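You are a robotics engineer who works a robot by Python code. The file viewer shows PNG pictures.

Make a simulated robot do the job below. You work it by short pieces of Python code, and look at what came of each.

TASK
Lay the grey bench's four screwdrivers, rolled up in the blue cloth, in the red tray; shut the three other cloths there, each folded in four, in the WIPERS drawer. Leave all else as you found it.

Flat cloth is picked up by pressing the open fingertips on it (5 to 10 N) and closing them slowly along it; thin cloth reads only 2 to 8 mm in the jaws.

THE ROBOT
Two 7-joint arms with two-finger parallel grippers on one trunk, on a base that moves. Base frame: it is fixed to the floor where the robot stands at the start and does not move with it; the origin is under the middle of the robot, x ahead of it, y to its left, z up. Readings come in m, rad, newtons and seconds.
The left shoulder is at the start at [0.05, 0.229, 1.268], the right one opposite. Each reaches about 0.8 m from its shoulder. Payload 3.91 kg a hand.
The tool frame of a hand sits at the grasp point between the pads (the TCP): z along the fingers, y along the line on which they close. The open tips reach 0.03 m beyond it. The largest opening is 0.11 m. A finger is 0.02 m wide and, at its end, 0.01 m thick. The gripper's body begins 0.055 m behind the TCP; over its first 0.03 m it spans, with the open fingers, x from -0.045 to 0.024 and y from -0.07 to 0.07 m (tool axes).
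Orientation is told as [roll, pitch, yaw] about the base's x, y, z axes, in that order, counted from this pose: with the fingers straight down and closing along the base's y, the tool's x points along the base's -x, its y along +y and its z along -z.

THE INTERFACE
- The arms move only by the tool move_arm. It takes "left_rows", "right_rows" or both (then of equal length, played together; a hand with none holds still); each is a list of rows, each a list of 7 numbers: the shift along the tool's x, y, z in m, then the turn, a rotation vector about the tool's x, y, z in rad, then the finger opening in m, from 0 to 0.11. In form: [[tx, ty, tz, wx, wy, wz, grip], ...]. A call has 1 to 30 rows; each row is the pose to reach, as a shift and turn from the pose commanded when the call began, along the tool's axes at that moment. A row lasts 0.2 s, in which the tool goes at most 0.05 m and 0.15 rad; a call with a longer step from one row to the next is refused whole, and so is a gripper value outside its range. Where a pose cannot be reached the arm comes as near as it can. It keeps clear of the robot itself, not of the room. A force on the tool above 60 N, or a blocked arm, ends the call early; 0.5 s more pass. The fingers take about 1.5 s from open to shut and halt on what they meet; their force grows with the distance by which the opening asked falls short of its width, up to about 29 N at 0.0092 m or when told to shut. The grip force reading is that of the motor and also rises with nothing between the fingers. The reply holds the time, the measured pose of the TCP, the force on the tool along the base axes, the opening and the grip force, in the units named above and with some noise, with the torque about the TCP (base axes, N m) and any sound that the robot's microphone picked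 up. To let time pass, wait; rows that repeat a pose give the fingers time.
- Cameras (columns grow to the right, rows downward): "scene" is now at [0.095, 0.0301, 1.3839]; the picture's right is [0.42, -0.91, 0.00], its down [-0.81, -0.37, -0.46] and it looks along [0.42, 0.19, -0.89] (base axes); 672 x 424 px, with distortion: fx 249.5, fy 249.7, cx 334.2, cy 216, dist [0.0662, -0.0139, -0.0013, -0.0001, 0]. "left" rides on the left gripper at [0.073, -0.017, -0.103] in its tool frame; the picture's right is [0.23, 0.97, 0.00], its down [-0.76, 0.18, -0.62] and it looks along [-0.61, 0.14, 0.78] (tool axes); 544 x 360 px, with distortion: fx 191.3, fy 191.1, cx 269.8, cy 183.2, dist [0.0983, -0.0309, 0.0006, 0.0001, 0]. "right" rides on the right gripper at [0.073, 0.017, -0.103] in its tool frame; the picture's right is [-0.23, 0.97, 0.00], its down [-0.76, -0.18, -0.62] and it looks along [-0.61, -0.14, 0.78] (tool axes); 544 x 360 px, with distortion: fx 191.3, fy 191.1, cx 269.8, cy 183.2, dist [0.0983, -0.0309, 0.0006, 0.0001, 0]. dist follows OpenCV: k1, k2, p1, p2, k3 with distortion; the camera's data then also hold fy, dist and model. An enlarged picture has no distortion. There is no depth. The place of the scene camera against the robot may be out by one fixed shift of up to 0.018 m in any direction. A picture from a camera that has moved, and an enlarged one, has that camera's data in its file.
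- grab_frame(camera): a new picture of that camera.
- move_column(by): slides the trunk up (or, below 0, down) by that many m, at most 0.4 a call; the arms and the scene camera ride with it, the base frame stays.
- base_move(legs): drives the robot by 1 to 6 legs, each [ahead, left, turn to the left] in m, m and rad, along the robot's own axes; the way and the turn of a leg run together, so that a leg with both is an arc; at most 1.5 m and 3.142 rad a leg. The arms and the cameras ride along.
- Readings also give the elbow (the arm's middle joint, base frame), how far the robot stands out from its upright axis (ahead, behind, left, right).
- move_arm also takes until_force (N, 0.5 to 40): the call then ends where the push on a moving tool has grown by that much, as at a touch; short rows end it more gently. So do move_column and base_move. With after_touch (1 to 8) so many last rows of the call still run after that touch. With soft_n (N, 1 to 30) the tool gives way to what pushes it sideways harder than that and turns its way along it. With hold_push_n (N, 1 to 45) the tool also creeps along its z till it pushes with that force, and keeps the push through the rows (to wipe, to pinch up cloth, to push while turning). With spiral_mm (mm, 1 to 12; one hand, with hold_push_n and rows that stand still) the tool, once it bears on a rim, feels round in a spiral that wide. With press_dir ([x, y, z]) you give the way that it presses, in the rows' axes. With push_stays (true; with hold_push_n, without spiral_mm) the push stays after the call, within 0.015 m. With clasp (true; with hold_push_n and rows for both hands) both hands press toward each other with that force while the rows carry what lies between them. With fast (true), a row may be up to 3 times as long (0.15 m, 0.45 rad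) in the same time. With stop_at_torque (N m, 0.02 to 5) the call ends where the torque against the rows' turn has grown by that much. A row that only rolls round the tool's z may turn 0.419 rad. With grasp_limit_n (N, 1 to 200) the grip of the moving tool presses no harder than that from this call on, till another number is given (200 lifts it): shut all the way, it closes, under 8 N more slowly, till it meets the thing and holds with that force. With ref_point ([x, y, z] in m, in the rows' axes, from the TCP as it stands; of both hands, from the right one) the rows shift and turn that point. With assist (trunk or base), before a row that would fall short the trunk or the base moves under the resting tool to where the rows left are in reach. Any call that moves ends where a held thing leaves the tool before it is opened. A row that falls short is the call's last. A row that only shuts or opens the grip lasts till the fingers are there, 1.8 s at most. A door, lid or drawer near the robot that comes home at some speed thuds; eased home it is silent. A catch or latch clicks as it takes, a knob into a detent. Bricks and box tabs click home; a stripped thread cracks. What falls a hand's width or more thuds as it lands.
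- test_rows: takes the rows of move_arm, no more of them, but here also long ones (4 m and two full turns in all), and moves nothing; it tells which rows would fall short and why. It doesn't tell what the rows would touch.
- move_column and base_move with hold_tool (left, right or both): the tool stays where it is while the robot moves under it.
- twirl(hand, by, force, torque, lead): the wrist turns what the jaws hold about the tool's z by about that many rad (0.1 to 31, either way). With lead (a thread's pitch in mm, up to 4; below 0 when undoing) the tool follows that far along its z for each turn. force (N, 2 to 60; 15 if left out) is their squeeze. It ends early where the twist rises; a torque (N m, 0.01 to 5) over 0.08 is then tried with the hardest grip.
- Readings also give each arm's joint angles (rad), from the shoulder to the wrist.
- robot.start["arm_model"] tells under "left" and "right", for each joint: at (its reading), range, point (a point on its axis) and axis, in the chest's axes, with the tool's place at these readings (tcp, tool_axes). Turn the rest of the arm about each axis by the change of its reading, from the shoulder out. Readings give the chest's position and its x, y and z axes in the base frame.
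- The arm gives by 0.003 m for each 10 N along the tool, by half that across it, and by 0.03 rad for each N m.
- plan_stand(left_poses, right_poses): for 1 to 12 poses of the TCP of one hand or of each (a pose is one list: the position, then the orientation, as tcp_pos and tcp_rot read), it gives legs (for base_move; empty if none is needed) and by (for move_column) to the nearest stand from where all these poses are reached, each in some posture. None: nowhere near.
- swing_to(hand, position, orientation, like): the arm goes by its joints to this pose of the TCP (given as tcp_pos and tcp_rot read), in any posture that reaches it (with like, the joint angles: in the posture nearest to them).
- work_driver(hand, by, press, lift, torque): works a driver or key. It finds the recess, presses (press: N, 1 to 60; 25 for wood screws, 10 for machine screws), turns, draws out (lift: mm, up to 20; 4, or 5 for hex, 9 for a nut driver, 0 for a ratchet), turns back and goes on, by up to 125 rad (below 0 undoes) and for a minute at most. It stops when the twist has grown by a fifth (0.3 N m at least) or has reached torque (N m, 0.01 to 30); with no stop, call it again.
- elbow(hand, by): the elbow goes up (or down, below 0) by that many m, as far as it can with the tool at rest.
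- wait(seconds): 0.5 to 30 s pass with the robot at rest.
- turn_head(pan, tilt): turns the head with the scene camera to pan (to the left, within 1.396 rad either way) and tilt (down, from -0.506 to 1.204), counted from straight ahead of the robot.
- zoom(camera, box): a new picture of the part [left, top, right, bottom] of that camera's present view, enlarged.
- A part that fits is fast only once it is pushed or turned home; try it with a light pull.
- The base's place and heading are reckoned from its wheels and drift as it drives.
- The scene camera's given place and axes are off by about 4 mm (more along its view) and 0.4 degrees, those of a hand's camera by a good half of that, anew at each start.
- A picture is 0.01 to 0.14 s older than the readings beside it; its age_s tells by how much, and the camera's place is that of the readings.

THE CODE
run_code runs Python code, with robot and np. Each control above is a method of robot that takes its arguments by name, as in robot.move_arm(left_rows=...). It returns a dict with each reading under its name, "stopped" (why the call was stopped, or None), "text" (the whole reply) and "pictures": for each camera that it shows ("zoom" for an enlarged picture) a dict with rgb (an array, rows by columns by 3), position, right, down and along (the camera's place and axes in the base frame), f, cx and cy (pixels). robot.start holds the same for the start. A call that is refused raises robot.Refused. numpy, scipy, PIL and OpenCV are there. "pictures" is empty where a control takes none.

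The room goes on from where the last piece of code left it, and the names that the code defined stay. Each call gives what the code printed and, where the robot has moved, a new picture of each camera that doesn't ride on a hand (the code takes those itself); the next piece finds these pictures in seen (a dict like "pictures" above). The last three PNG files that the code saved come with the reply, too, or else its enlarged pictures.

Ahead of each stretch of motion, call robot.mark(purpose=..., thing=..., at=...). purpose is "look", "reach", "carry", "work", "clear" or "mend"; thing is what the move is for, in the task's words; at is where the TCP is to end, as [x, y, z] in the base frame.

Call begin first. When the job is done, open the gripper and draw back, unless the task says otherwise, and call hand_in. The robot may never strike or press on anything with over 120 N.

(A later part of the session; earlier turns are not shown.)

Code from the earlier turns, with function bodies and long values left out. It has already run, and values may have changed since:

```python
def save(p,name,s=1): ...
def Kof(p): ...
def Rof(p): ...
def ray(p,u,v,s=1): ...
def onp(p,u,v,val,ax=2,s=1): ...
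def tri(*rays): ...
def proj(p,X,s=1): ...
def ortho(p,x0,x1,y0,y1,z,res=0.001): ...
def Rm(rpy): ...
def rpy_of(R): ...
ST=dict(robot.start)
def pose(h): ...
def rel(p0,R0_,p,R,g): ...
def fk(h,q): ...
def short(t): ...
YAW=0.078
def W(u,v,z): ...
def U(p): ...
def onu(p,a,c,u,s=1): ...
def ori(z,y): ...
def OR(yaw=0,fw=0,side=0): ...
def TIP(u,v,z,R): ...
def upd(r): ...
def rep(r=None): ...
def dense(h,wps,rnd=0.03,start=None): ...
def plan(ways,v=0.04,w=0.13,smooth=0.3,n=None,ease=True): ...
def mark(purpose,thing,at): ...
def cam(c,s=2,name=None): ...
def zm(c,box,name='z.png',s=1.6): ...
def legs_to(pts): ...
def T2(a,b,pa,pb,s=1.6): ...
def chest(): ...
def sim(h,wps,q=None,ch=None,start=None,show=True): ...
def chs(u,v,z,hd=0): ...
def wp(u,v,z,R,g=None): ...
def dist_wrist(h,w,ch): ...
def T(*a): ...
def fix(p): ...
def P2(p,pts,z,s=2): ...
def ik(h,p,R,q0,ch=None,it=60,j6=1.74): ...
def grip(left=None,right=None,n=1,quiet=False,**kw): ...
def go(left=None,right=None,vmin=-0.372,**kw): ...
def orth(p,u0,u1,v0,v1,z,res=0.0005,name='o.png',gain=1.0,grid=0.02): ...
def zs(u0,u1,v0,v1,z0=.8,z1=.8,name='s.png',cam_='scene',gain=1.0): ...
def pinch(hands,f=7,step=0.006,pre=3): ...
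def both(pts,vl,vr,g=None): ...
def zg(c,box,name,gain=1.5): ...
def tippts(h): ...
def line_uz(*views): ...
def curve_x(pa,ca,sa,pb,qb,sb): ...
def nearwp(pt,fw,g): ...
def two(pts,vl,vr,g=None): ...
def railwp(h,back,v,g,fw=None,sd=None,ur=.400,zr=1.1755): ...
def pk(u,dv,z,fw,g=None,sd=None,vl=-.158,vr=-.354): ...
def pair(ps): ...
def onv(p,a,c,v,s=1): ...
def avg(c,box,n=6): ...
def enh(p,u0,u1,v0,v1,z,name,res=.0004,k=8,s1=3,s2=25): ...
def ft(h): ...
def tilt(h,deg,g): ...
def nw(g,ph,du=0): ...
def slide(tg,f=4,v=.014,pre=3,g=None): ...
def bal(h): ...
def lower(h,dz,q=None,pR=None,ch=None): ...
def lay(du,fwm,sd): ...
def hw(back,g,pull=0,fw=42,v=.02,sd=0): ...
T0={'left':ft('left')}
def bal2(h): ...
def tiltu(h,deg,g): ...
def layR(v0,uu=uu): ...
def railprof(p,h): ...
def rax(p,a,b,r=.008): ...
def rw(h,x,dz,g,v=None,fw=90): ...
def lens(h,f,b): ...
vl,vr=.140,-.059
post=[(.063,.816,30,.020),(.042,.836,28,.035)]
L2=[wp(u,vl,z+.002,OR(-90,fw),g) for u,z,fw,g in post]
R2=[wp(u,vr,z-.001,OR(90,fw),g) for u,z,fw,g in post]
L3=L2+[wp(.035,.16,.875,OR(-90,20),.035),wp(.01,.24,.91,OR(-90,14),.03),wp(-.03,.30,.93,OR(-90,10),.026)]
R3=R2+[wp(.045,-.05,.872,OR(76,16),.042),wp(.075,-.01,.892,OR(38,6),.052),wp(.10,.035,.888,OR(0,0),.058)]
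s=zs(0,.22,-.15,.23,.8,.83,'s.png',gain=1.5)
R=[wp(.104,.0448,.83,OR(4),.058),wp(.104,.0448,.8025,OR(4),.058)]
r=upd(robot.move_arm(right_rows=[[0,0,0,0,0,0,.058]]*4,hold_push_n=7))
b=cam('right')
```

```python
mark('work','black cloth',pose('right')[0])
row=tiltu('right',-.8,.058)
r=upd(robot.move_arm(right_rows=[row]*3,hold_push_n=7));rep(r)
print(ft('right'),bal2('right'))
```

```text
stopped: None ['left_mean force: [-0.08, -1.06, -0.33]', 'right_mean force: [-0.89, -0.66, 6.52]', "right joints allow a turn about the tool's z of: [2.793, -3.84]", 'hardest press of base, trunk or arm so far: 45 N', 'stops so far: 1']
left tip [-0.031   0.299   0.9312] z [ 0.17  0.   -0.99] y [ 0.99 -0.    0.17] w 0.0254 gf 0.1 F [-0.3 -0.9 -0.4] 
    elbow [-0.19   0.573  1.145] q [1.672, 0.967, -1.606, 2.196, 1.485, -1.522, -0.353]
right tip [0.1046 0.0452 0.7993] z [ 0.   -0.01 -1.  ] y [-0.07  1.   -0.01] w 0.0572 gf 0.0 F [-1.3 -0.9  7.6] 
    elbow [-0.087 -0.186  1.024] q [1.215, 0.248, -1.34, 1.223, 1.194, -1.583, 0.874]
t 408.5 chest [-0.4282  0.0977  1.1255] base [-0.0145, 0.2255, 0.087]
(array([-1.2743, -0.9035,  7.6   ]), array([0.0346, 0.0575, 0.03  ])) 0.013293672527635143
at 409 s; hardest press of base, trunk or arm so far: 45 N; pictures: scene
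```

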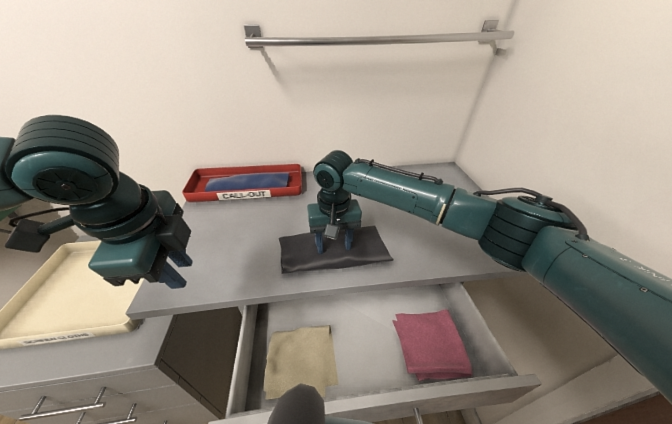

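```python
r=pinch(['right'],f=7,step=.006,pre=1)
b=cam('right');s=zs(0,.22,-.13,.21,.8,.85,'s.png',gain=1.5)
```

```text
stopped: None ['left_mean force: [-0.13, -1.05, -0.31]', 'right_mean force: [-0.7, 0.67, 7.1]', "right joints allow a turn about the tool's z of: [2.793, -3.84]", 'hardest press of base, trunk or arm so far: 45 N', 'stops so far: 1']
left tip [-0.031   0.2992  0.9312] z [ 0.17  0.   -0.99] y [ 0.99 -0.    0.17] w 0.0254 gf 0.0 F [-0.5 -1.  -0.3] 
    elbow [-0.191  0.573  1.145] q [1.672, 0.967, -1.606, 2.196, 1.485, -1.522, -0.353]
right tip [0.1047 0.0457 0.7995] z [ 0.01 -0.01 -1.  ] y [-0.07  1.   -0.01] w 0.0029 gf 10.0 F [-1.   0.8  7.5] 
    elbow [-0.087 -0.185  1.023] q [1.213, 0.248, -1.335, 1.225, 1.19, -1.585, 0.869]
t 417.7 chest [-0.4282  0.0979  1.1255] base [-0.0145, 0.2255, 0.087]
at 418 s; hardest press of base, trunk or arm so far: 45 N; pictures: scene, right.png, s.png
```

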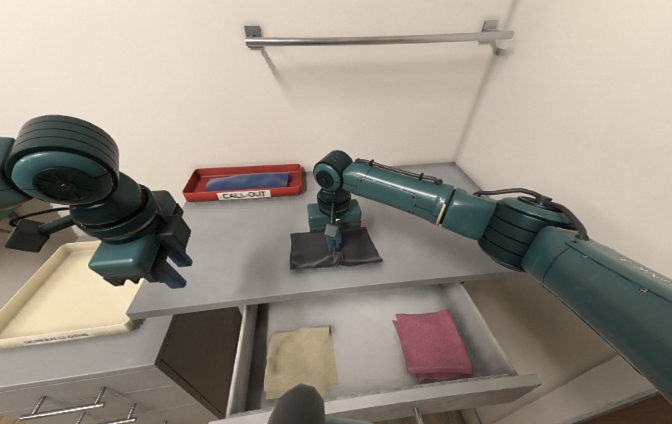

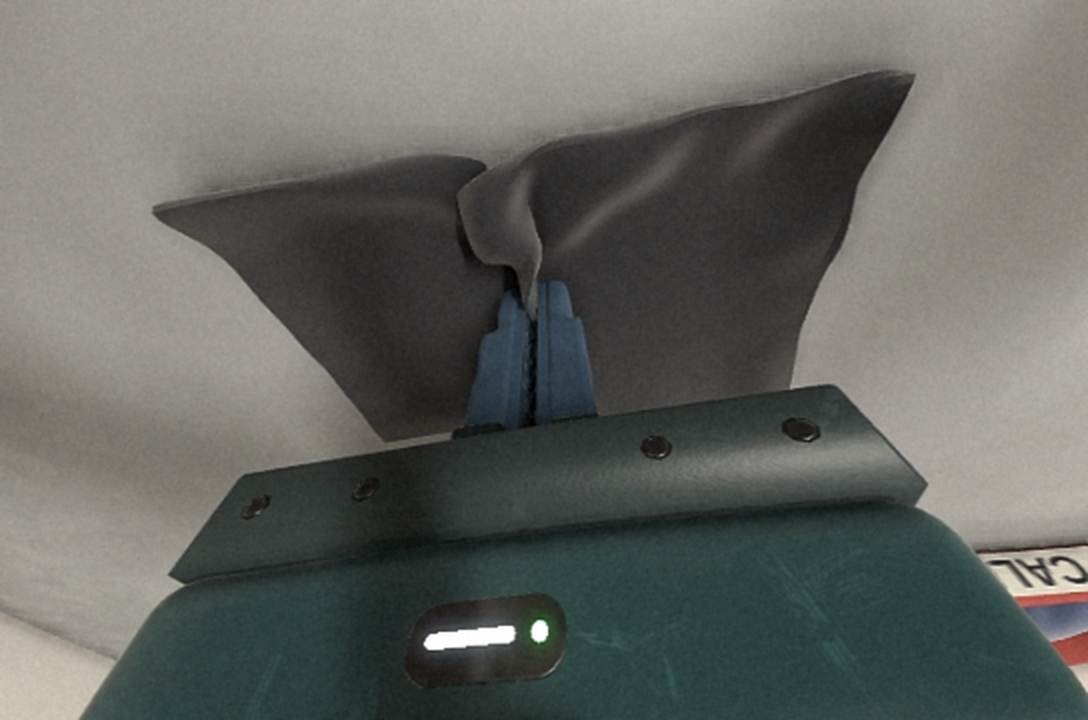

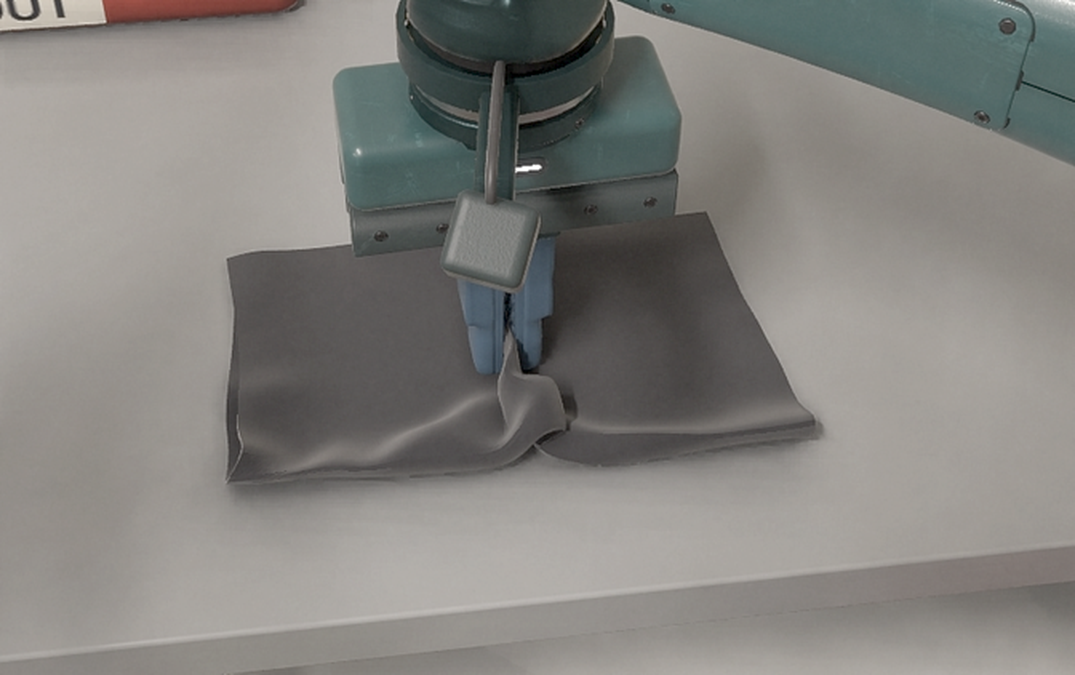

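```python
C=[wp(.104,.045,.83,OR(4),0),wp(.098,.045,.905,OR(3),0),wp(.06,.046,.94,OR(2),0),wp(-.04,.047,.935,OR(1),0),wp(-.092,.048,.885,OR(0,0,2),0),wp(-.10,.048,.84,OR(0,0,4),0)]
sim('right',C)
mark('carry','black cloth',C[-1][0])
r=go(right=C,v=[.008,.016,.02,.022,.018,.014])
b=cam('right');s=zs(-.19,.02,-.2,.2,.67,.86,'s.png',gain=1.5)
```

```text
right err 0.0000 (max 0.0000) elbow [-0.084 -0.189  1.036] minv -0.189 q [ 1.25  0.26 -1.31  1.26  1.22 -1.64  0.89]
right err 0.0002 (max 0.0002) elbow [-0.076 -0.196  1.079] minv -0.196 q [ 1.4   0.28 -1.3   1.33  1.35 -1.74  0.96]
right err 0.0001 (max 0.0002) elbow [-0.078 -0.217  1.111] minv -0.217 q [ 1.51  0.35 -1.38  1.51  1.5  -1.74  1.12]
right err 0.0000 (max 0.0000) elbow [-0.088 -0.245  1.105] minv -0.245 q [ 1.49  0.45 -1.38  1.93  1.55 -1.74  1.46]
right err 0.0000 (max 0.0002) elbow [-0.098 -0.259  1.074] minv -0.259 q [ 1.38  0.5  -1.45  2.12  1.44 -1.65  1.62]
right err 0.0001 (max 0.0001) elbow [-0.108 -0.268  1.048] minv -0.268 q [ 1.28  0.53 -1.52  2.14  1.31 -1.56  1.61]
stopped: None ["right joints allow a turn about the tool's z of: [1.571, -4.538]", 'hardest press of base, trunk or arm so far: 45 N', 'stops so far: 1']
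left tip [-0.0307  0.2991  0.9309] z [ 0.17  0.   -0.99] y [ 0.99 -0.    0.17] w 0.0254 gf 0.0 F [-0.4 -1.  -0.4] 
    elbow [-0.191  0.573  1.147] q [1.693, 0.967, -1.627, 2.194, 1.492, -1.511, -0.353]
right tip [-0.1009  0.0487  0.8376] z [-0.    0.07 -1.  ] y [0.01 1.   0.07] w 0.0027 gf 10.8 F [-0.1  0.5  0.2] 
    elbow [-0.109 -0.266  1.041] q [1.258, 0.525, -1.497, 2.14, 1.3, -1.574, 1.609]
t 423.4 chest [-0.4274  0.0977  1.1252] base [-0.0145, 0.2255, 0.087]
at 424 s; hardest press of base, trunk or arm so far: 45 N; pictures: scene, right.png, s.png
```

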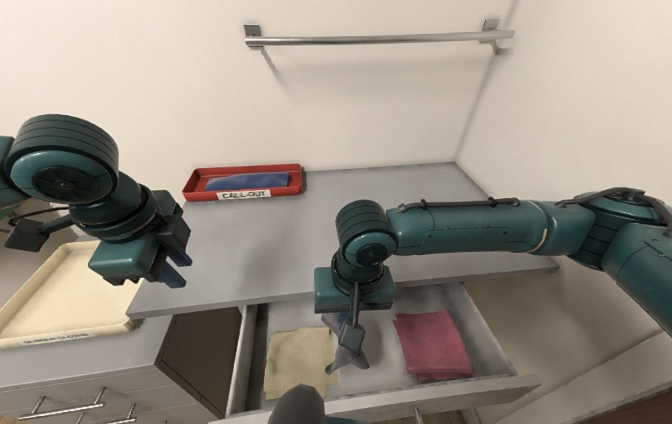

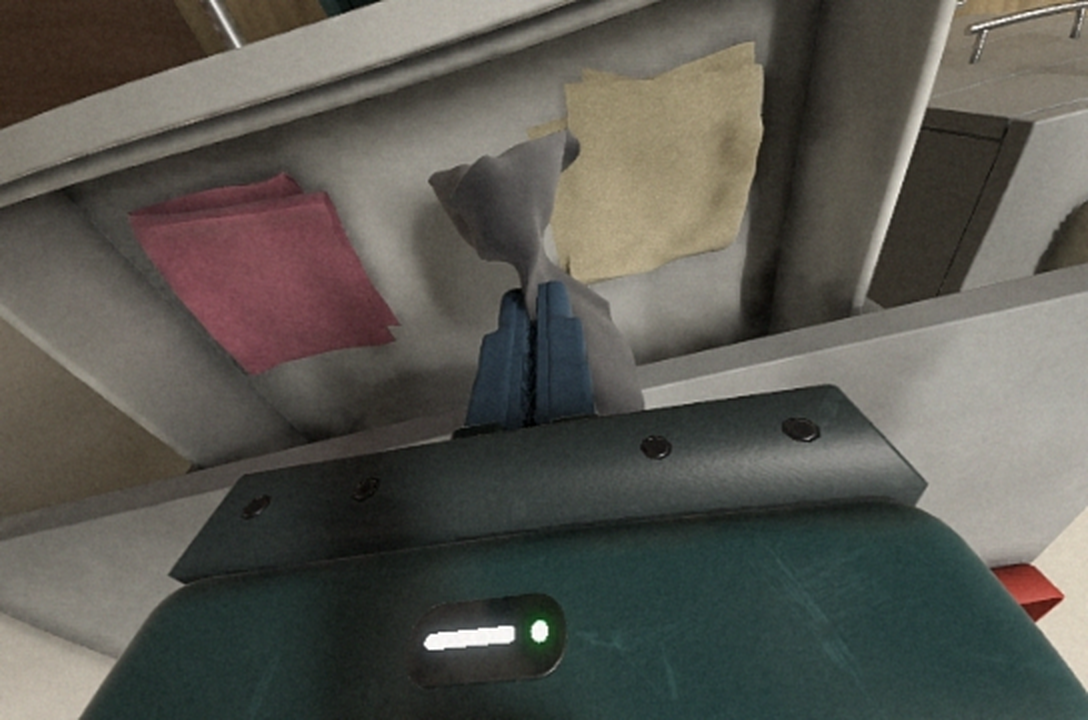

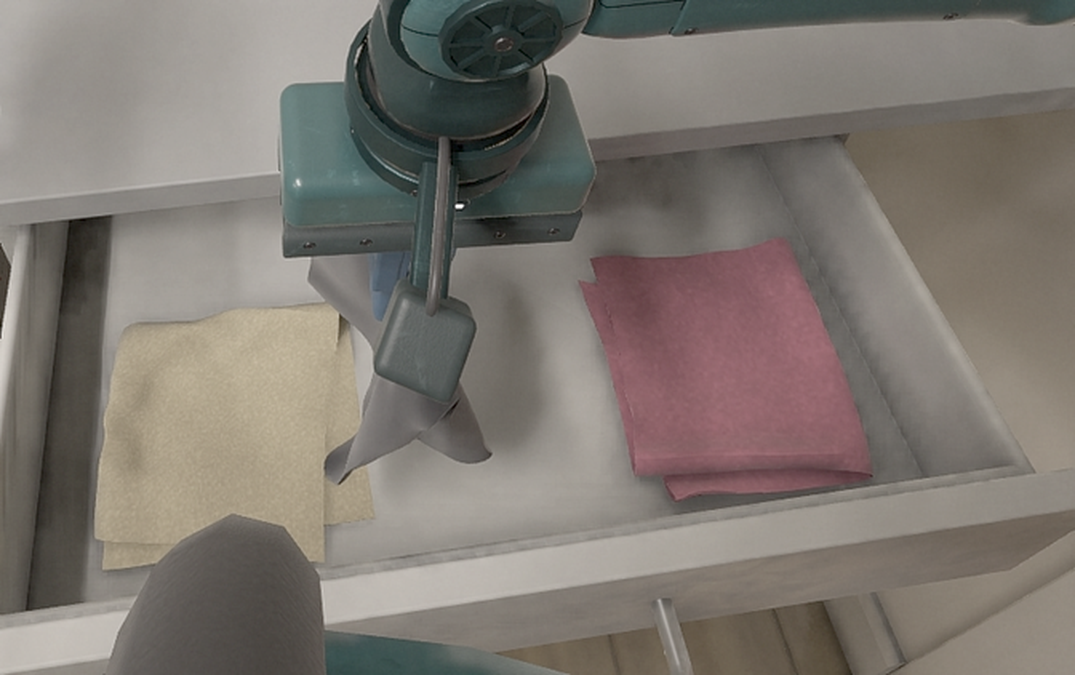

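```python
print('yellow',P2(s,[(338,305),(352,335),(373,518),(325,562),(103,570),(125,325)],.672,1.6))
print('pink',P2(s,[(581,281),(592,259),(635,474),(675,500),(871,476),(783,238)],.672,1.6))
def T2(p1,q1,s1,p2,q2,s2):
    o1,w1=ray(p1,*q1,s1);o2,w2=ray(p2,*q2,s2)
    A=np.c_[w1,-w2];t=np.linalg.lstsq(A,o2-o1,rcond=None)[0];a=o1+t[0]*w1;c=o2+t[1]*w2
    return U((a+c)/2).round(4),round(float(np.linalg.norm(a-c)),4)
print(T2(s,(338,484),1.6,b,(578,150),2),T2(s,(490,457),1.6,b,(429,181),2),T2(s,(309,281),1.6,b,(609,303),2),T2(s,(327,462),1.6,b,(566,130),2))
zb=zg('right',(190,40,350,220),'z.png',1.6)
```

```text
yellow [[-0.022   0.0702  0.672 ]
 [-0.0414  0.0635  0.672 ]
 [-0.1386  0.0625  0.672 ]
 [-0.1554  0.0897  0.672 ]
 [-0.1462  0.2037  0.672 ]
 [-0.0199  0.2014  0.672 ]]
pink [[-0.0237 -0.0848  0.672 ]
 [-0.0102 -0.0961  0.672 ]
 [-0.1338 -0.0833  0.672 ]
 [-0.1483 -0.1007  0.672 ]
 [-0.1491 -0.2118  0.672 ]
 [-0.01   -0.2254  0.672 ]]
(array([-0.1291,  0.0834,  0.7134]), 0.0099) (array([-0.135 ,  0.0028,  0.7342]), 0.0028) (array([-0.0467,  0.0871,  0.7576]), 0.0007) (array([-0.1413,  0.081 ,  0.7651]), 0.0095)
at 424 s; hardest press of base, trunk or arm so far: 45 N; pictures: z.png
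```

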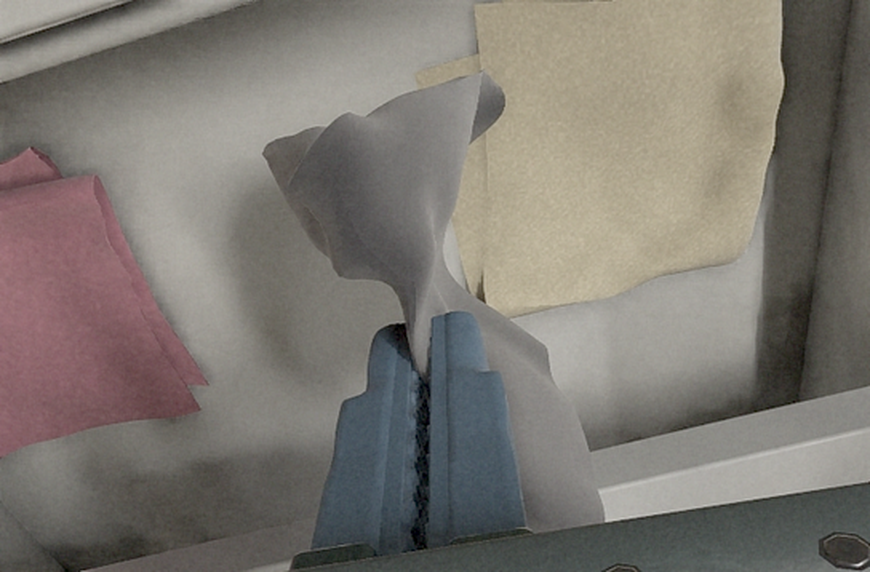

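```python
v0=.078
D=[wp(-.106,v0-.004,.812,OR(0,0,4),0),wp(-.102,v0,.786,OR(0,0,4),0),wp(-.066,v0-.008,.769,OR(0,0,8),0),wp(-.065,v0-.04,.752,OR(0,0,13),0),wp(-.066,v0-.08,.724,OR(0,0,18),0),wp(-.068,v0-.115,.698,OR(0,0,21),0),wp(-.068,v0-.135,.687,OR(0,0,21),0)]
sim('right',D)
mark('carry','black cloth',D[-1][0])
r=go(right=D[:4],v=[.012,.008,.008,.009])
b=cam('right');s=zs(-.19,.02,-.2,.2,.67,.80,'s.png',gain=1.5)
```

```text
right err 0.0000 (max 0.0000) elbow [-0.103 -0.242  1.025] minv -0.264 q [ 1.21  0.44 -1.55  2.08  1.22 -1.55  1.64]
right err 0.0000 (max 0.0000) elbow [-0.106 -0.238  1.013] minv -0.264 q [ 1.18  0.42 -1.59  2.03  1.17 -1.5   1.62]
right err 0.0001 (max 0.0001) elbow [-0.116 -0.256  1.01 ] minv -0.264 q [ 1.15  0.49 -1.57  1.93  1.17 -1.38  1.46]
right err 0.0001 (max 0.0001) elbow [-0.143 -0.299  1.006] minv -0.299 q [ 1.09  0.65 -1.56  1.98  1.16 -1.25  1.36]
right err 0.0002 (max 0.0002) elbow [-0.179 -0.339  1.004] minv -0.339 q [ 1.01  0.81 -1.57  1.98  1.17 -1.07  1.19]
right err 0.0001 (max 0.0001) elbow [-0.206 -0.362  1.006] minv -0.362 q [ 0.95  0.91 -1.58  1.93  1.22 -0.93  1.03]
right err 0.0000 (max 0.0000) elbow [-0.216 -0.371  1.008] minv -0.371 q [ 0.93  0.95 -1.58  1.91  1.24 -0.9   0.96]
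stopped: None ["right joints allow a turn about the tool's z of: [1.745, -4.538]", 'hardest press of base, trunk or arm so far: 45 N', 'stops so far: 1']
left tip [-0.0306  0.299   0.9309] z [ 0.17  0.   -0.99] y [ 0.99 -0.    0.17] w 0.0254 gf 0.2 F [-0.3 -1.  -0.3] 
    elbow [-0.191  0.573  1.148] q [1.689, 0.967, -1.63, 2.196, 1.487, -1.51, -0.351]
right tip [-0.0647  0.0382  0.7521] z [ 0.    0.22 -0.98] y [-0.    0.98  0.22] w 0.0027 gf 10.7 F [-0.2  0.6  0.2] 
    elbow [-0.142 -0.298  1.006] q [1.089, 0.641, -1.562, 1.976, 1.148, -1.25, 1.358]
t 427.9 chest [-0.4275  0.0973  1.1267] base [-0.0145, 0.2255, 0.087]
at 428 s; hardest press of base, trunk or arm so far: 45 N; pictures: scene, right.png, s.png
```

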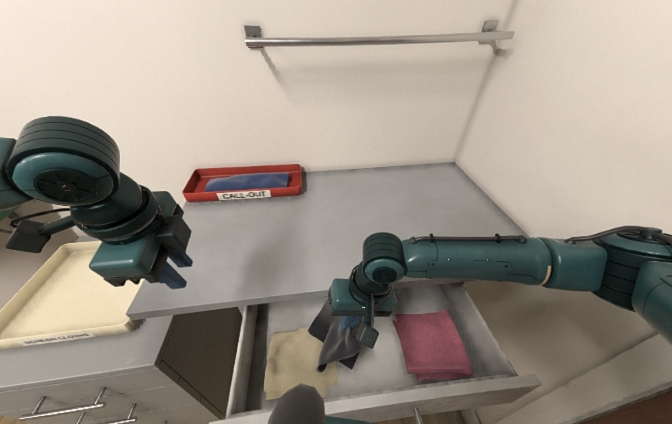

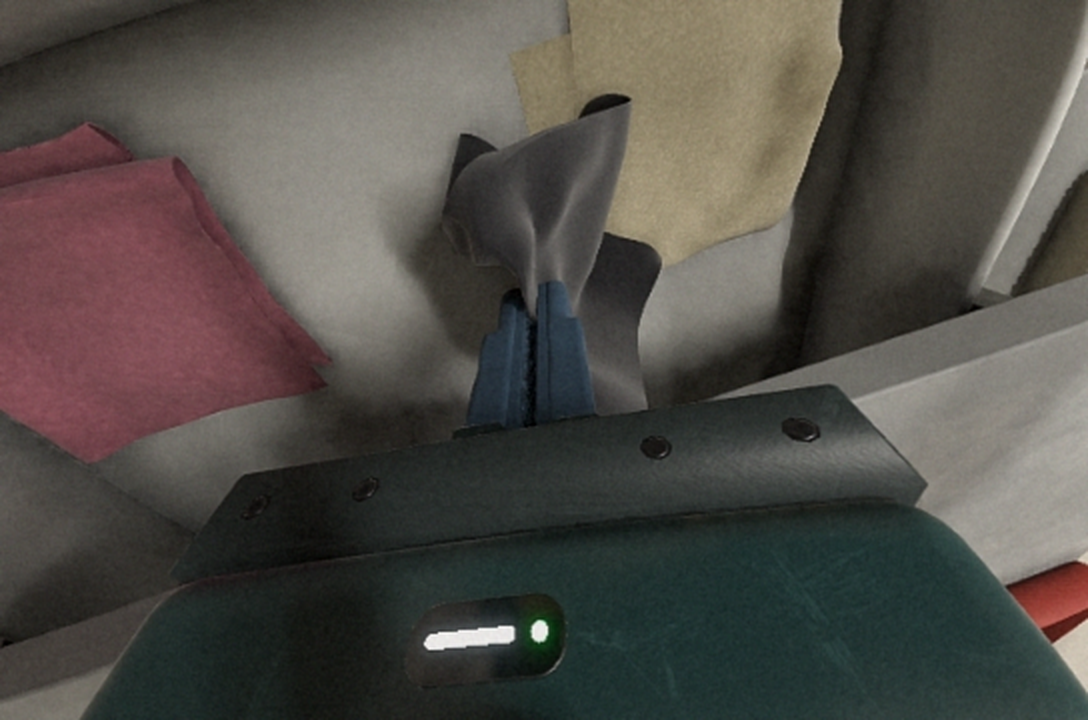

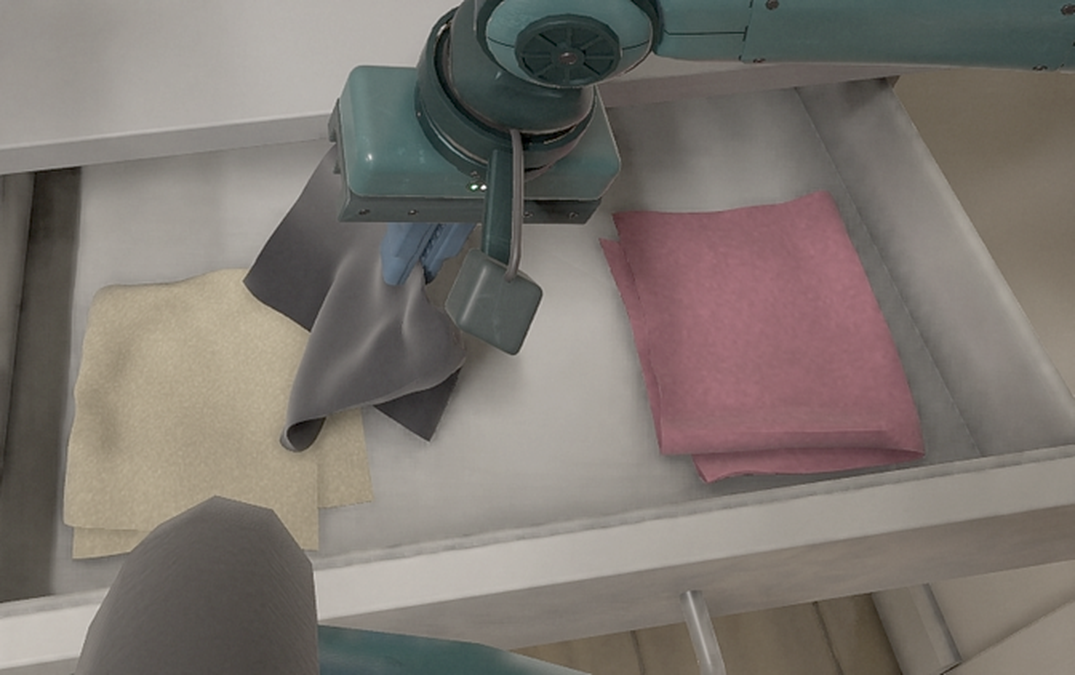

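```python
D2=[wp(-.066,v0-.08,.726,OR(0,0,16),0),wp(-.068,v0-.115,.700,OR(0,0,18),0),wp(-.068,v0-.137,.687,OR(0,0,18),0)]
sim('right',D2)
r=go(right=D2,v=[.010,.010,.008])
b=cam('right');s=zs(-.19,.02,-.2,.2,.67,.76,'s.png',gain=1.5)
```

```text
right err 0.0001 (max 0.0001) elbow [-0.174 -0.335  1.005] minv -0.335 q [ 1.02  0.79 -1.57  1.98  1.15 -1.11  1.22]
right err 0.0001 (max 0.0001) elbow [-0.199 -0.357  1.007] minv -0.357 q [ 0.97  0.89 -1.59  1.94  1.17 -0.99  1.09]
right err 0.0000 (max 0.0000) elbow [-0.21  -0.367  1.009] minv -0.367 q [ 0.95  0.93 -1.6   1.91  1.19 -0.95  1.01]
stopped: None ["right joints allow a turn about the tool's z of: [2.094, -4.189]", 'hardest press of base, trunk or arm so far: 45 N', 'stops so far: 1']
left tip [-0.0306  0.2991  0.9309] z [ 0.17  0.   -0.99] y [ 0.99 -0.    0.17] w 0.0254 gf 0.0 F [-0.3 -0.9 -0.3] 
    elbow [-0.191  0.573  1.149] q [1.689, 0.967, -1.63, 2.196, 1.487, -1.51, -0.351]
right tip [-0.0677 -0.0594  0.6868] z [-0.    0.31 -0.95] y [-0.    0.95  0.31] w 0.0027 gf 10.4 F [-0.2  0.6  0.2] 
    elbow [-0.21  -0.367  1.009] q [0.948, 0.934, -1.595, 1.908, 1.208, -0.942, 1.0]
t 431.6 chest [-0.4275  0.0976  1.1268] base [-0.0145, 0.2255, 0.087]
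at 432 s; hardest press of base, trunk or arm so far: 45 N; pictures: scene, right.png, s.png
```

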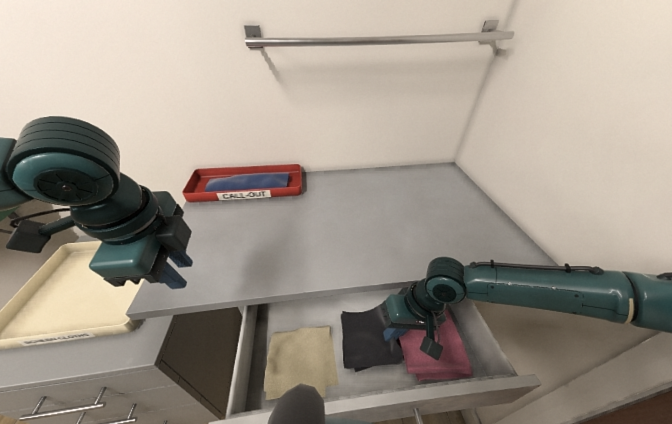

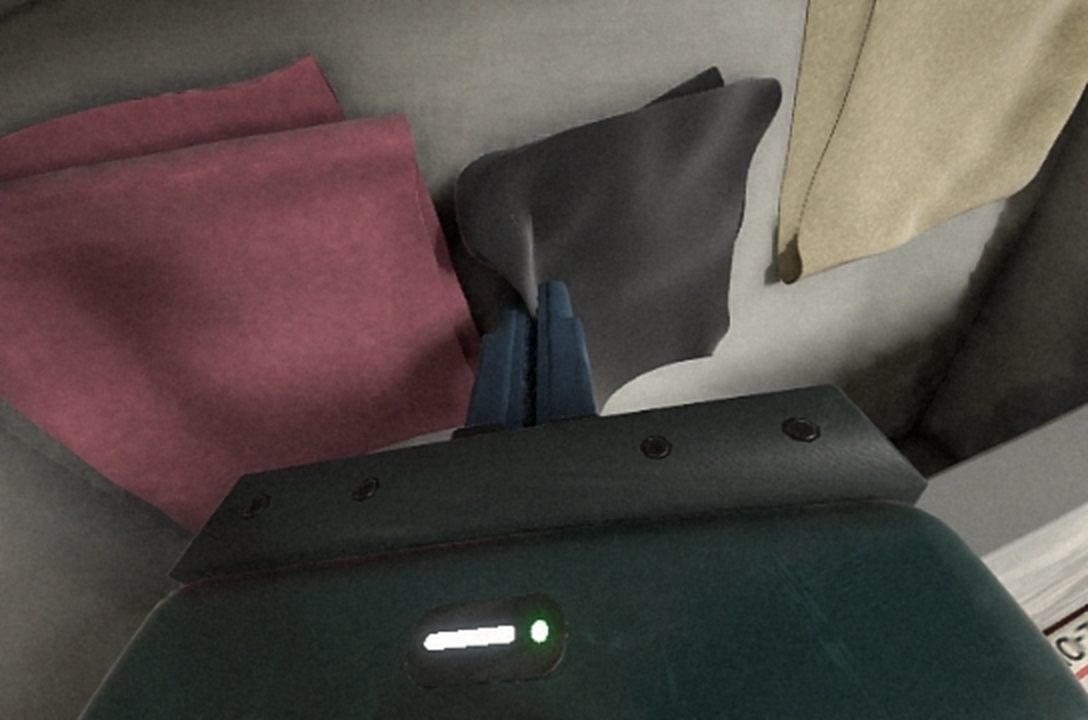

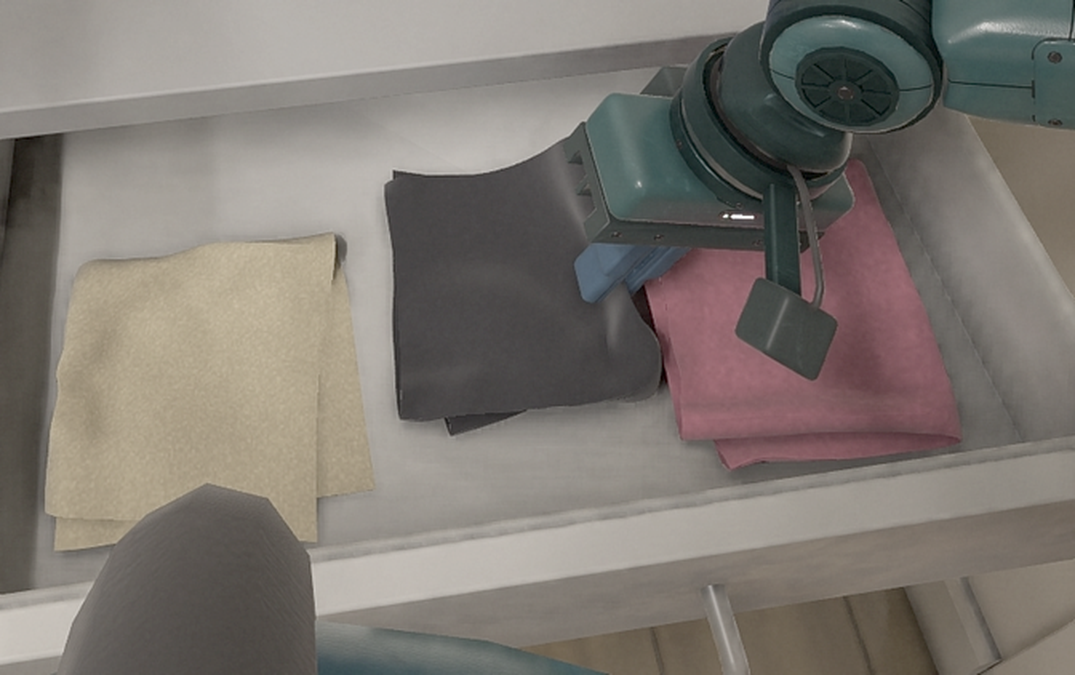

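```python
E=[wp(-.068,-.066,.692,OR(0,0,16),.018),wp(-.069,-.076,.712,OR(0,0,12),.034),wp(-.075,-.082,.77,OR(0,0,4),.034),wp(-.09,-.085,.83,OR(0,4,0),.025)]
sim('right',E)
mark('clear','black cloth',E[-1][0])
r=go(right=E,v=[.003,.007,.02,.025])
b=cam('right');s=zs(-.19,.04,-.25,.23,.67,.70,'s.png',gain=1.5)
```

```text
right err 0.0000 (max 0.0000) elbow [-0.21  -0.368  1.013] minv -0.368 q [ 0.97  0.94 -1.6   1.93  1.18 -0.99  1.03]
right err 0.0000 (max 0.0000) elbow [-0.207 -0.371  1.023] minv -0.371 q [ 1.02  0.95 -1.6   1.99  1.17 -1.09  1.09]
right err 0.0002 (max 0.0002) elbow [-0.193 -0.368  1.045] minv -0.371 q [ 1.14  0.94 -1.57  2.13  1.2  -1.35  1.22]
right err 0.0002 (max 0.0002) elbow [-0.19  -0.373  1.067] minv -0.373 q [ 1.25  0.97 -1.53  2.3   1.22 -1.51  1.35]
Traceback (most recent call last):
  File "code197", line 4, in <module>
    r=go(right=E,v=[.003,.007,.02,.025])
  File "code24", line 8, in go
    if vm<vmin: raise RuntimeError('right elbow would come to v=%.3f'%vm)
                ^^^^^^^^^^^^^^^^^^^^^^^^^^^^^^^^^^^^^^^^^^^^^^^^^^^^^^^^^
RuntimeError: right elbow would come to v=-0.373
at 432 s; hardest press of base, trunk or arm so far: 45 N; pictures: none, as the robot has not moved
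```

```python
E=[wp(-.068,-.066,.692,OR(0,0,16),.018),wp(-.069,-.075,.712,OR(0,0,11),.034),wp(-.072,-.072,.77,OR(0,0,3),.034),wp(-.075,-.06,.83,OR(0,0,0),.025)]
sim('right',E)
mark('clear','black cloth',E[-1][0])
r=go(right=E,v=[.003,.007,.02,.025])
b=cam('right');s=zs(-.19,.04,-.25,.23,.67,.70,'s.png',gain=1.5)
```

```text
right err 0.0000 (max 0.0000) elbow [-0.21  -0.368  1.013] minv -0.368 q [ 0.97  0.94 -1.6   1.93  1.18 -0.99  1.03]
right err 0.0000 (max 0.0000) elbow [-0.204 -0.368  1.022] minv -0.368 q [ 1.02  0.94 -1.6   1.99  1.15 -1.11  1.11]
right err 0.0002 (max 0.0002) elbow [-0.182 -0.359  1.041] minv -0.368 q [ 1.15  0.9  -1.58  2.11  1.19 -1.37  1.25]
right err 0.0001 (max 0.0001) elbow [-0.162 -0.348  1.063] minv -0.368 q [ 1.27  0.85 -1.51  2.18  1.31 -1.55  1.34]
stopped: None ["right joints allow a turn about the tool's z of: [1.745, -4.363]", 'hardest press of base, trunk or arm so far: 45 N', 'stops so far: 1']
left tip [-0.0306  0.2991  0.9308] z [ 0.17  0.   -0.99] y [ 0.99 -0.    0.17] w 0.0254 gf 0.1 F [-0.4 -0.9 -0.6] 
    elbow [-0.191  0.573  1.148] q [1.693, 0.967, -1.628, 2.196, 1.491, -1.511, -0.353]
right tip [-0.0761 -0.0597  0.8304] z [ 0.   -0.01 -1.  ] y [ 0.  1. -0.] w 0.0245 gf 0.0 F [-0.2  0.5  0.1] 
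    elbow [-0.161 -0.347  1.062] q [1.272, 0.841, -1.513, 2.185, 1.309, -1.555, 1.354]
t 435.2 chest [-0.4275  0.0977  1.1254] base [-0.0145, 0.2255, 0.087]
at 435 s; hardest press of base, trunk or arm so far: 45 N; pictures: scene, right.png, s.png
```

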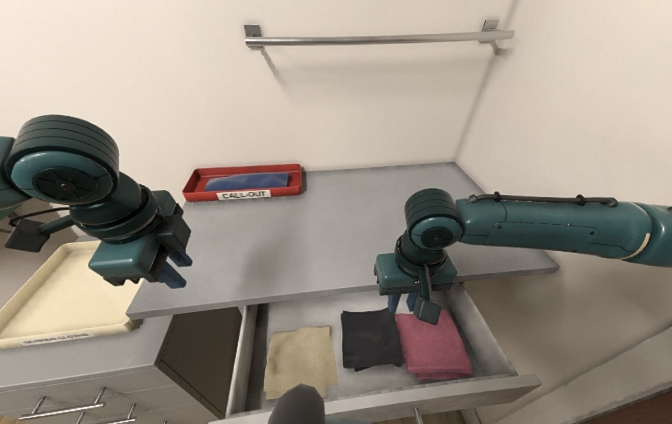

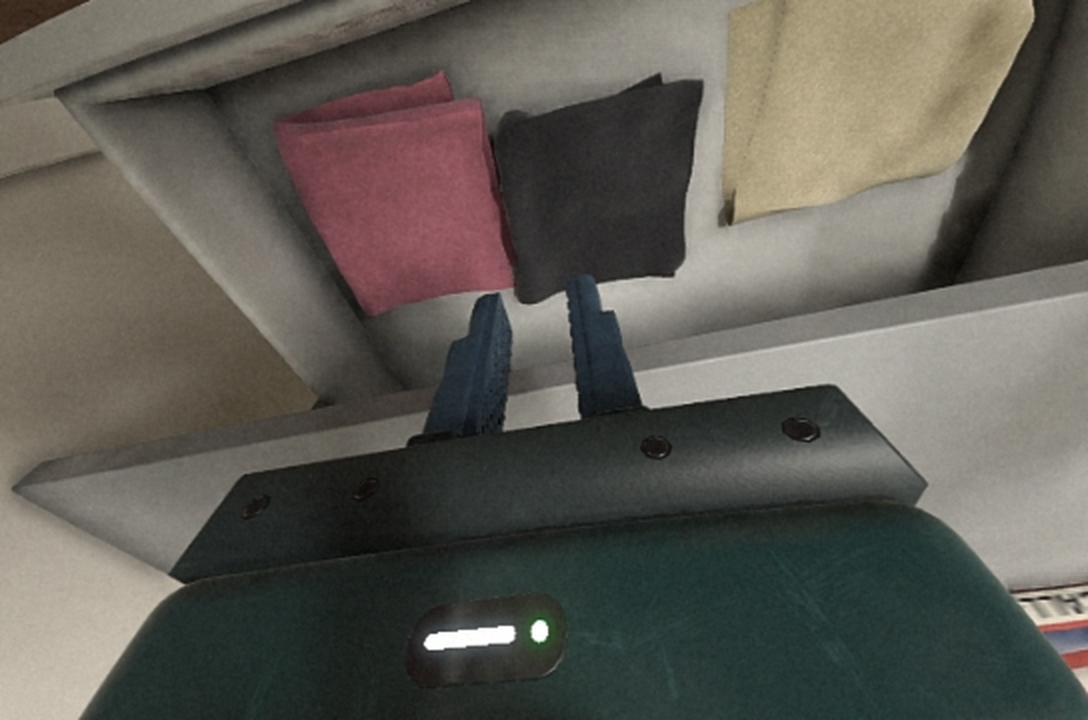

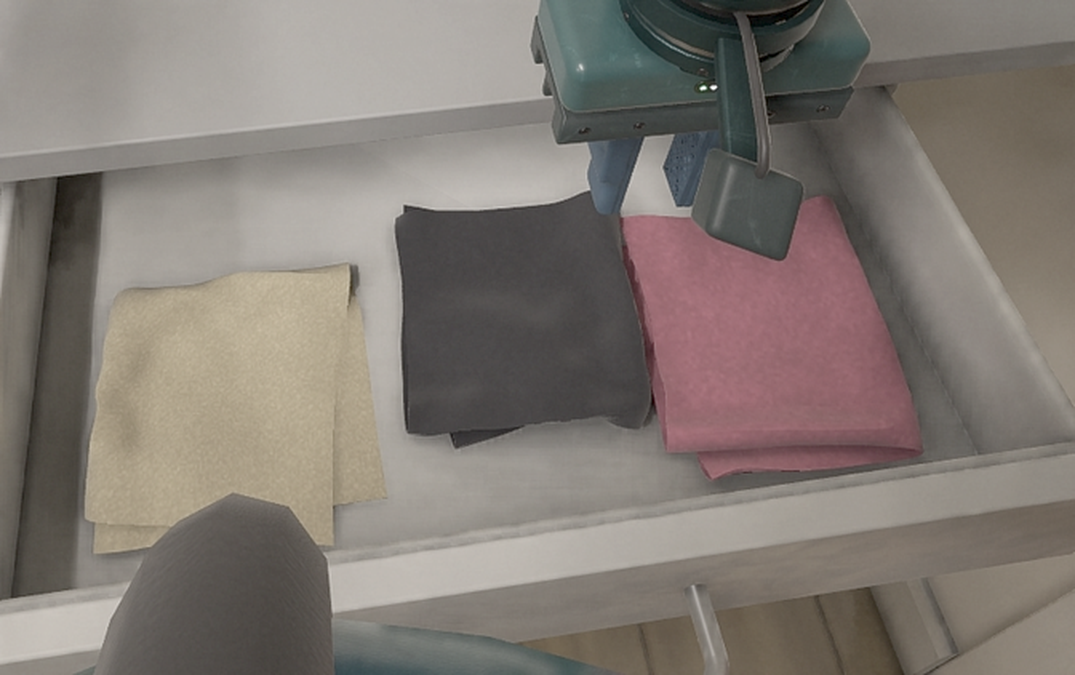

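```python
print('black',P2(s,[(404,206),(590,192),(645,428),(410,434),(456,447)],.673,1.6))
z1=zg('right',(225,20,375,165),'z1.png',1.9)
z2=zs(-.15,.03,-.11,.07,.67,.69,'z2.png',gain=1.9)
z3=zs(.3,.5,.08,.48,.8,.86,'z3.png',gain=1.2)
```

```text
black [[ 0.0117  0.0323  0.673 ]
 [ 0.0081 -0.0822  0.673 ]
 [-0.1228 -0.0751  0.673 ]
 [-0.1121  0.0461  0.673 ]
 [-0.1206  0.0236  0.673 ]]
at 435 s; hardest press of base, trunk or arm so far: 45 N; pictures: z1.png, z2.png, z3.png
```

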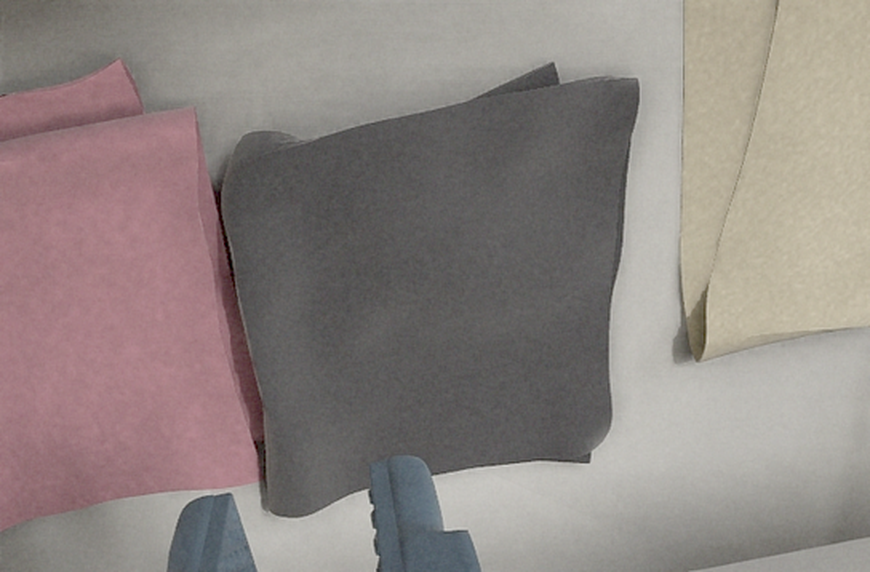

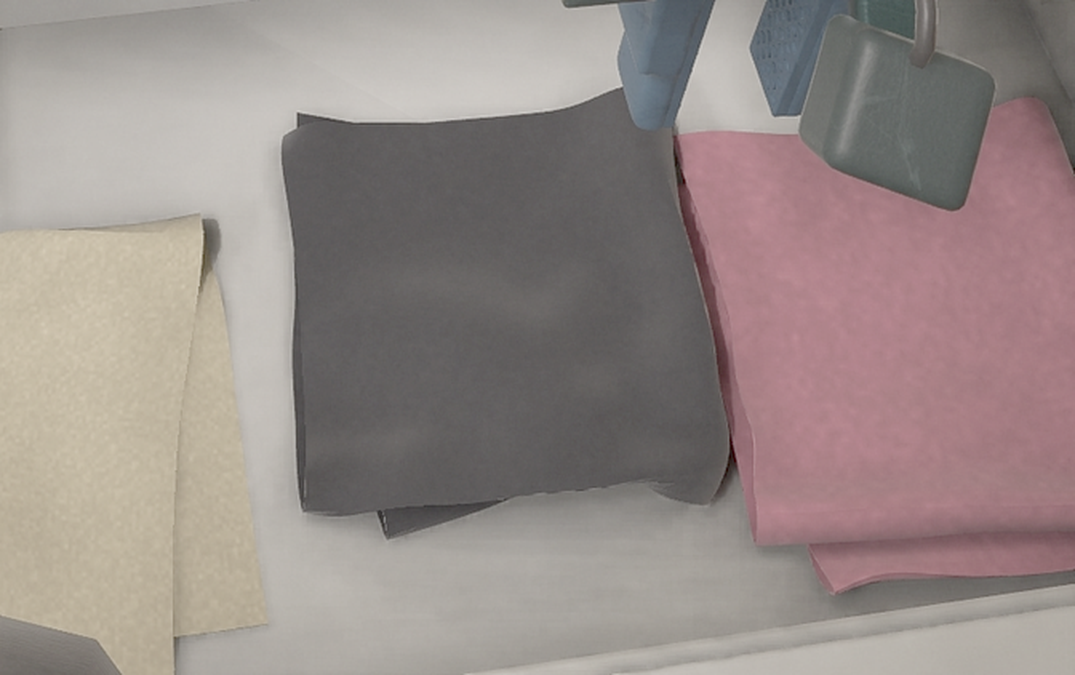

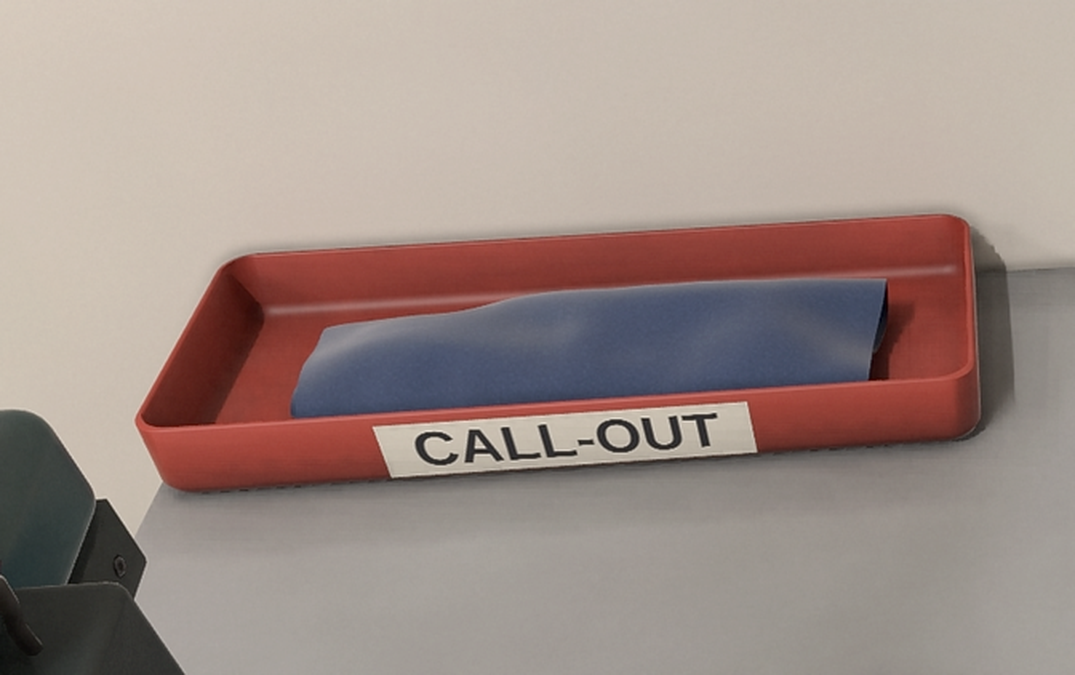

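```python
def hp(pull,fw,v=.02,back=0,dz=0,g=0):
    "closed fingers laid against the near side of the handle bar"
    a=np.radians(fw);d=np.array([np.sin(a),-np.cos(a)]);y=np.array([np.cos(a),np.sin(a)])
    t=np.array([-.034-pull-back,.718+dz])+.012*d-.017*y
    return wp(t[0],v,t[1],OR(-90,fw),g)
mark('reach','WIPERS drawer',hp(.2,12)[0])
th=ST['robot x, y, heading'][2];d=YAW-th;s_=-.072
r=upd(robot.base_move(legs=[[s_*np.cos(d),s_*np.sin(d),0]]));rep(r)
s=zs(-.27,-.15,-.15,.15,.70,.78,'s.png',gain=1.3)
L=[wp(-.17,.19,.90,OR(-90,9),.01),wp(-.235,.07,.84,OR(-90,8),0),hp(.2,10,back=.010,dz=.06),hp(.2,12,back=.010)]
R=[wp(-.125,-.075,.875,OR(0,2),.04),wp(-.10,-.10,.92,OR(0,6),.06),wp(-.08,-.12,.95,OR(0,10),.07),wp(-.07,-.125,.96,OR(0,12),.07)]
sim('left',L);sim('right',R)
rows=go(left=L,right=R,v=[.035,.03,.02,.014],test=True)
```

```text
stopped: None ['hardest press of base, trunk or arm so far: 45 N', 'stops so far: 1']
left tip [-0.1017  0.3004  0.9313] z [ 0.17  0.   -0.99] y [ 0.99 -0.    0.17] w 0.0254 gf 0.1 F [-0.5 -1.  -0.4] 
    elbow [-0.262  0.573  1.148] q [1.691, 0.967, -1.628, 2.192, 1.491, -1.511, -0.354]
right tip [-0.1472 -0.0587  0.83  ] z [ 0.   -0.01 -1.  ] y [ 0.  1. -0.] w 0.0245 gf 0.1 F [-0.5  0.4  0.2] 
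    elbow [-0.232 -0.346  1.061] q [1.271, 0.841, -1.513, 2.183, 1.309, -1.553, 1.353]
t 436.5 chest [-0.499   0.098   1.1257] base [-0.0879, 0.2245, 0.088]
left err 0.0000 (max 0.0000) elbow [-0.187  0.489  1.139] minv 0.489 q [ 1.63  0.6  -1.66  2.31  1.41 -1.52  0.14]
left err 0.0000 (max 0.0000) elbow [-0.143  0.342  1.094] minv 0.342 q [ 1.48  0.1  -1.75  2.15  1.27 -1.53  0.5 ]
left err 0.0000 (max 0.0000) elbow [-0.155  0.277  1.046] minv 0.277 q [ 1.33 -0.11 -1.92  1.96  1.07 -1.47  0.59]
left err 0.0001 (max 0.0001) elbow [-0.167  0.269  1.016] minv 0.269 q [ 1.23 -0.14 -2.06  1.85  0.93 -1.39  0.61]
right err 0.0001 (max 0.0001) elbow [-0.238 -0.357  1.084] minv -0.357 q [ 1.36  0.89 -1.44  2.17  1.41 -1.61  1.28]
right err 0.0001 (max 0.0001) elbow [-0.25  -0.37   1.105] minv -0.370 q [ 1.44  0.96 -1.38  2.15  1.46 -1.65  1.19]
right err 0.0000 (max 0.0000) elbow [-0.261 -0.38   1.117] minv -0.380 q [ 1.49  1.   -1.34  2.13  1.47 -1.66  1.11]
right err 0.0000 (max 0.0000) elbow [-0.263 -0.381  1.12 ] minv -0.381 q [ 1.51  1.01 -1.33  2.11  1.46 -1.66  1.09]
20 rows every row is in reach
at 436 s; hardest press of base, trunk or arm so far: 45 N; pictures: scene, s.png
```

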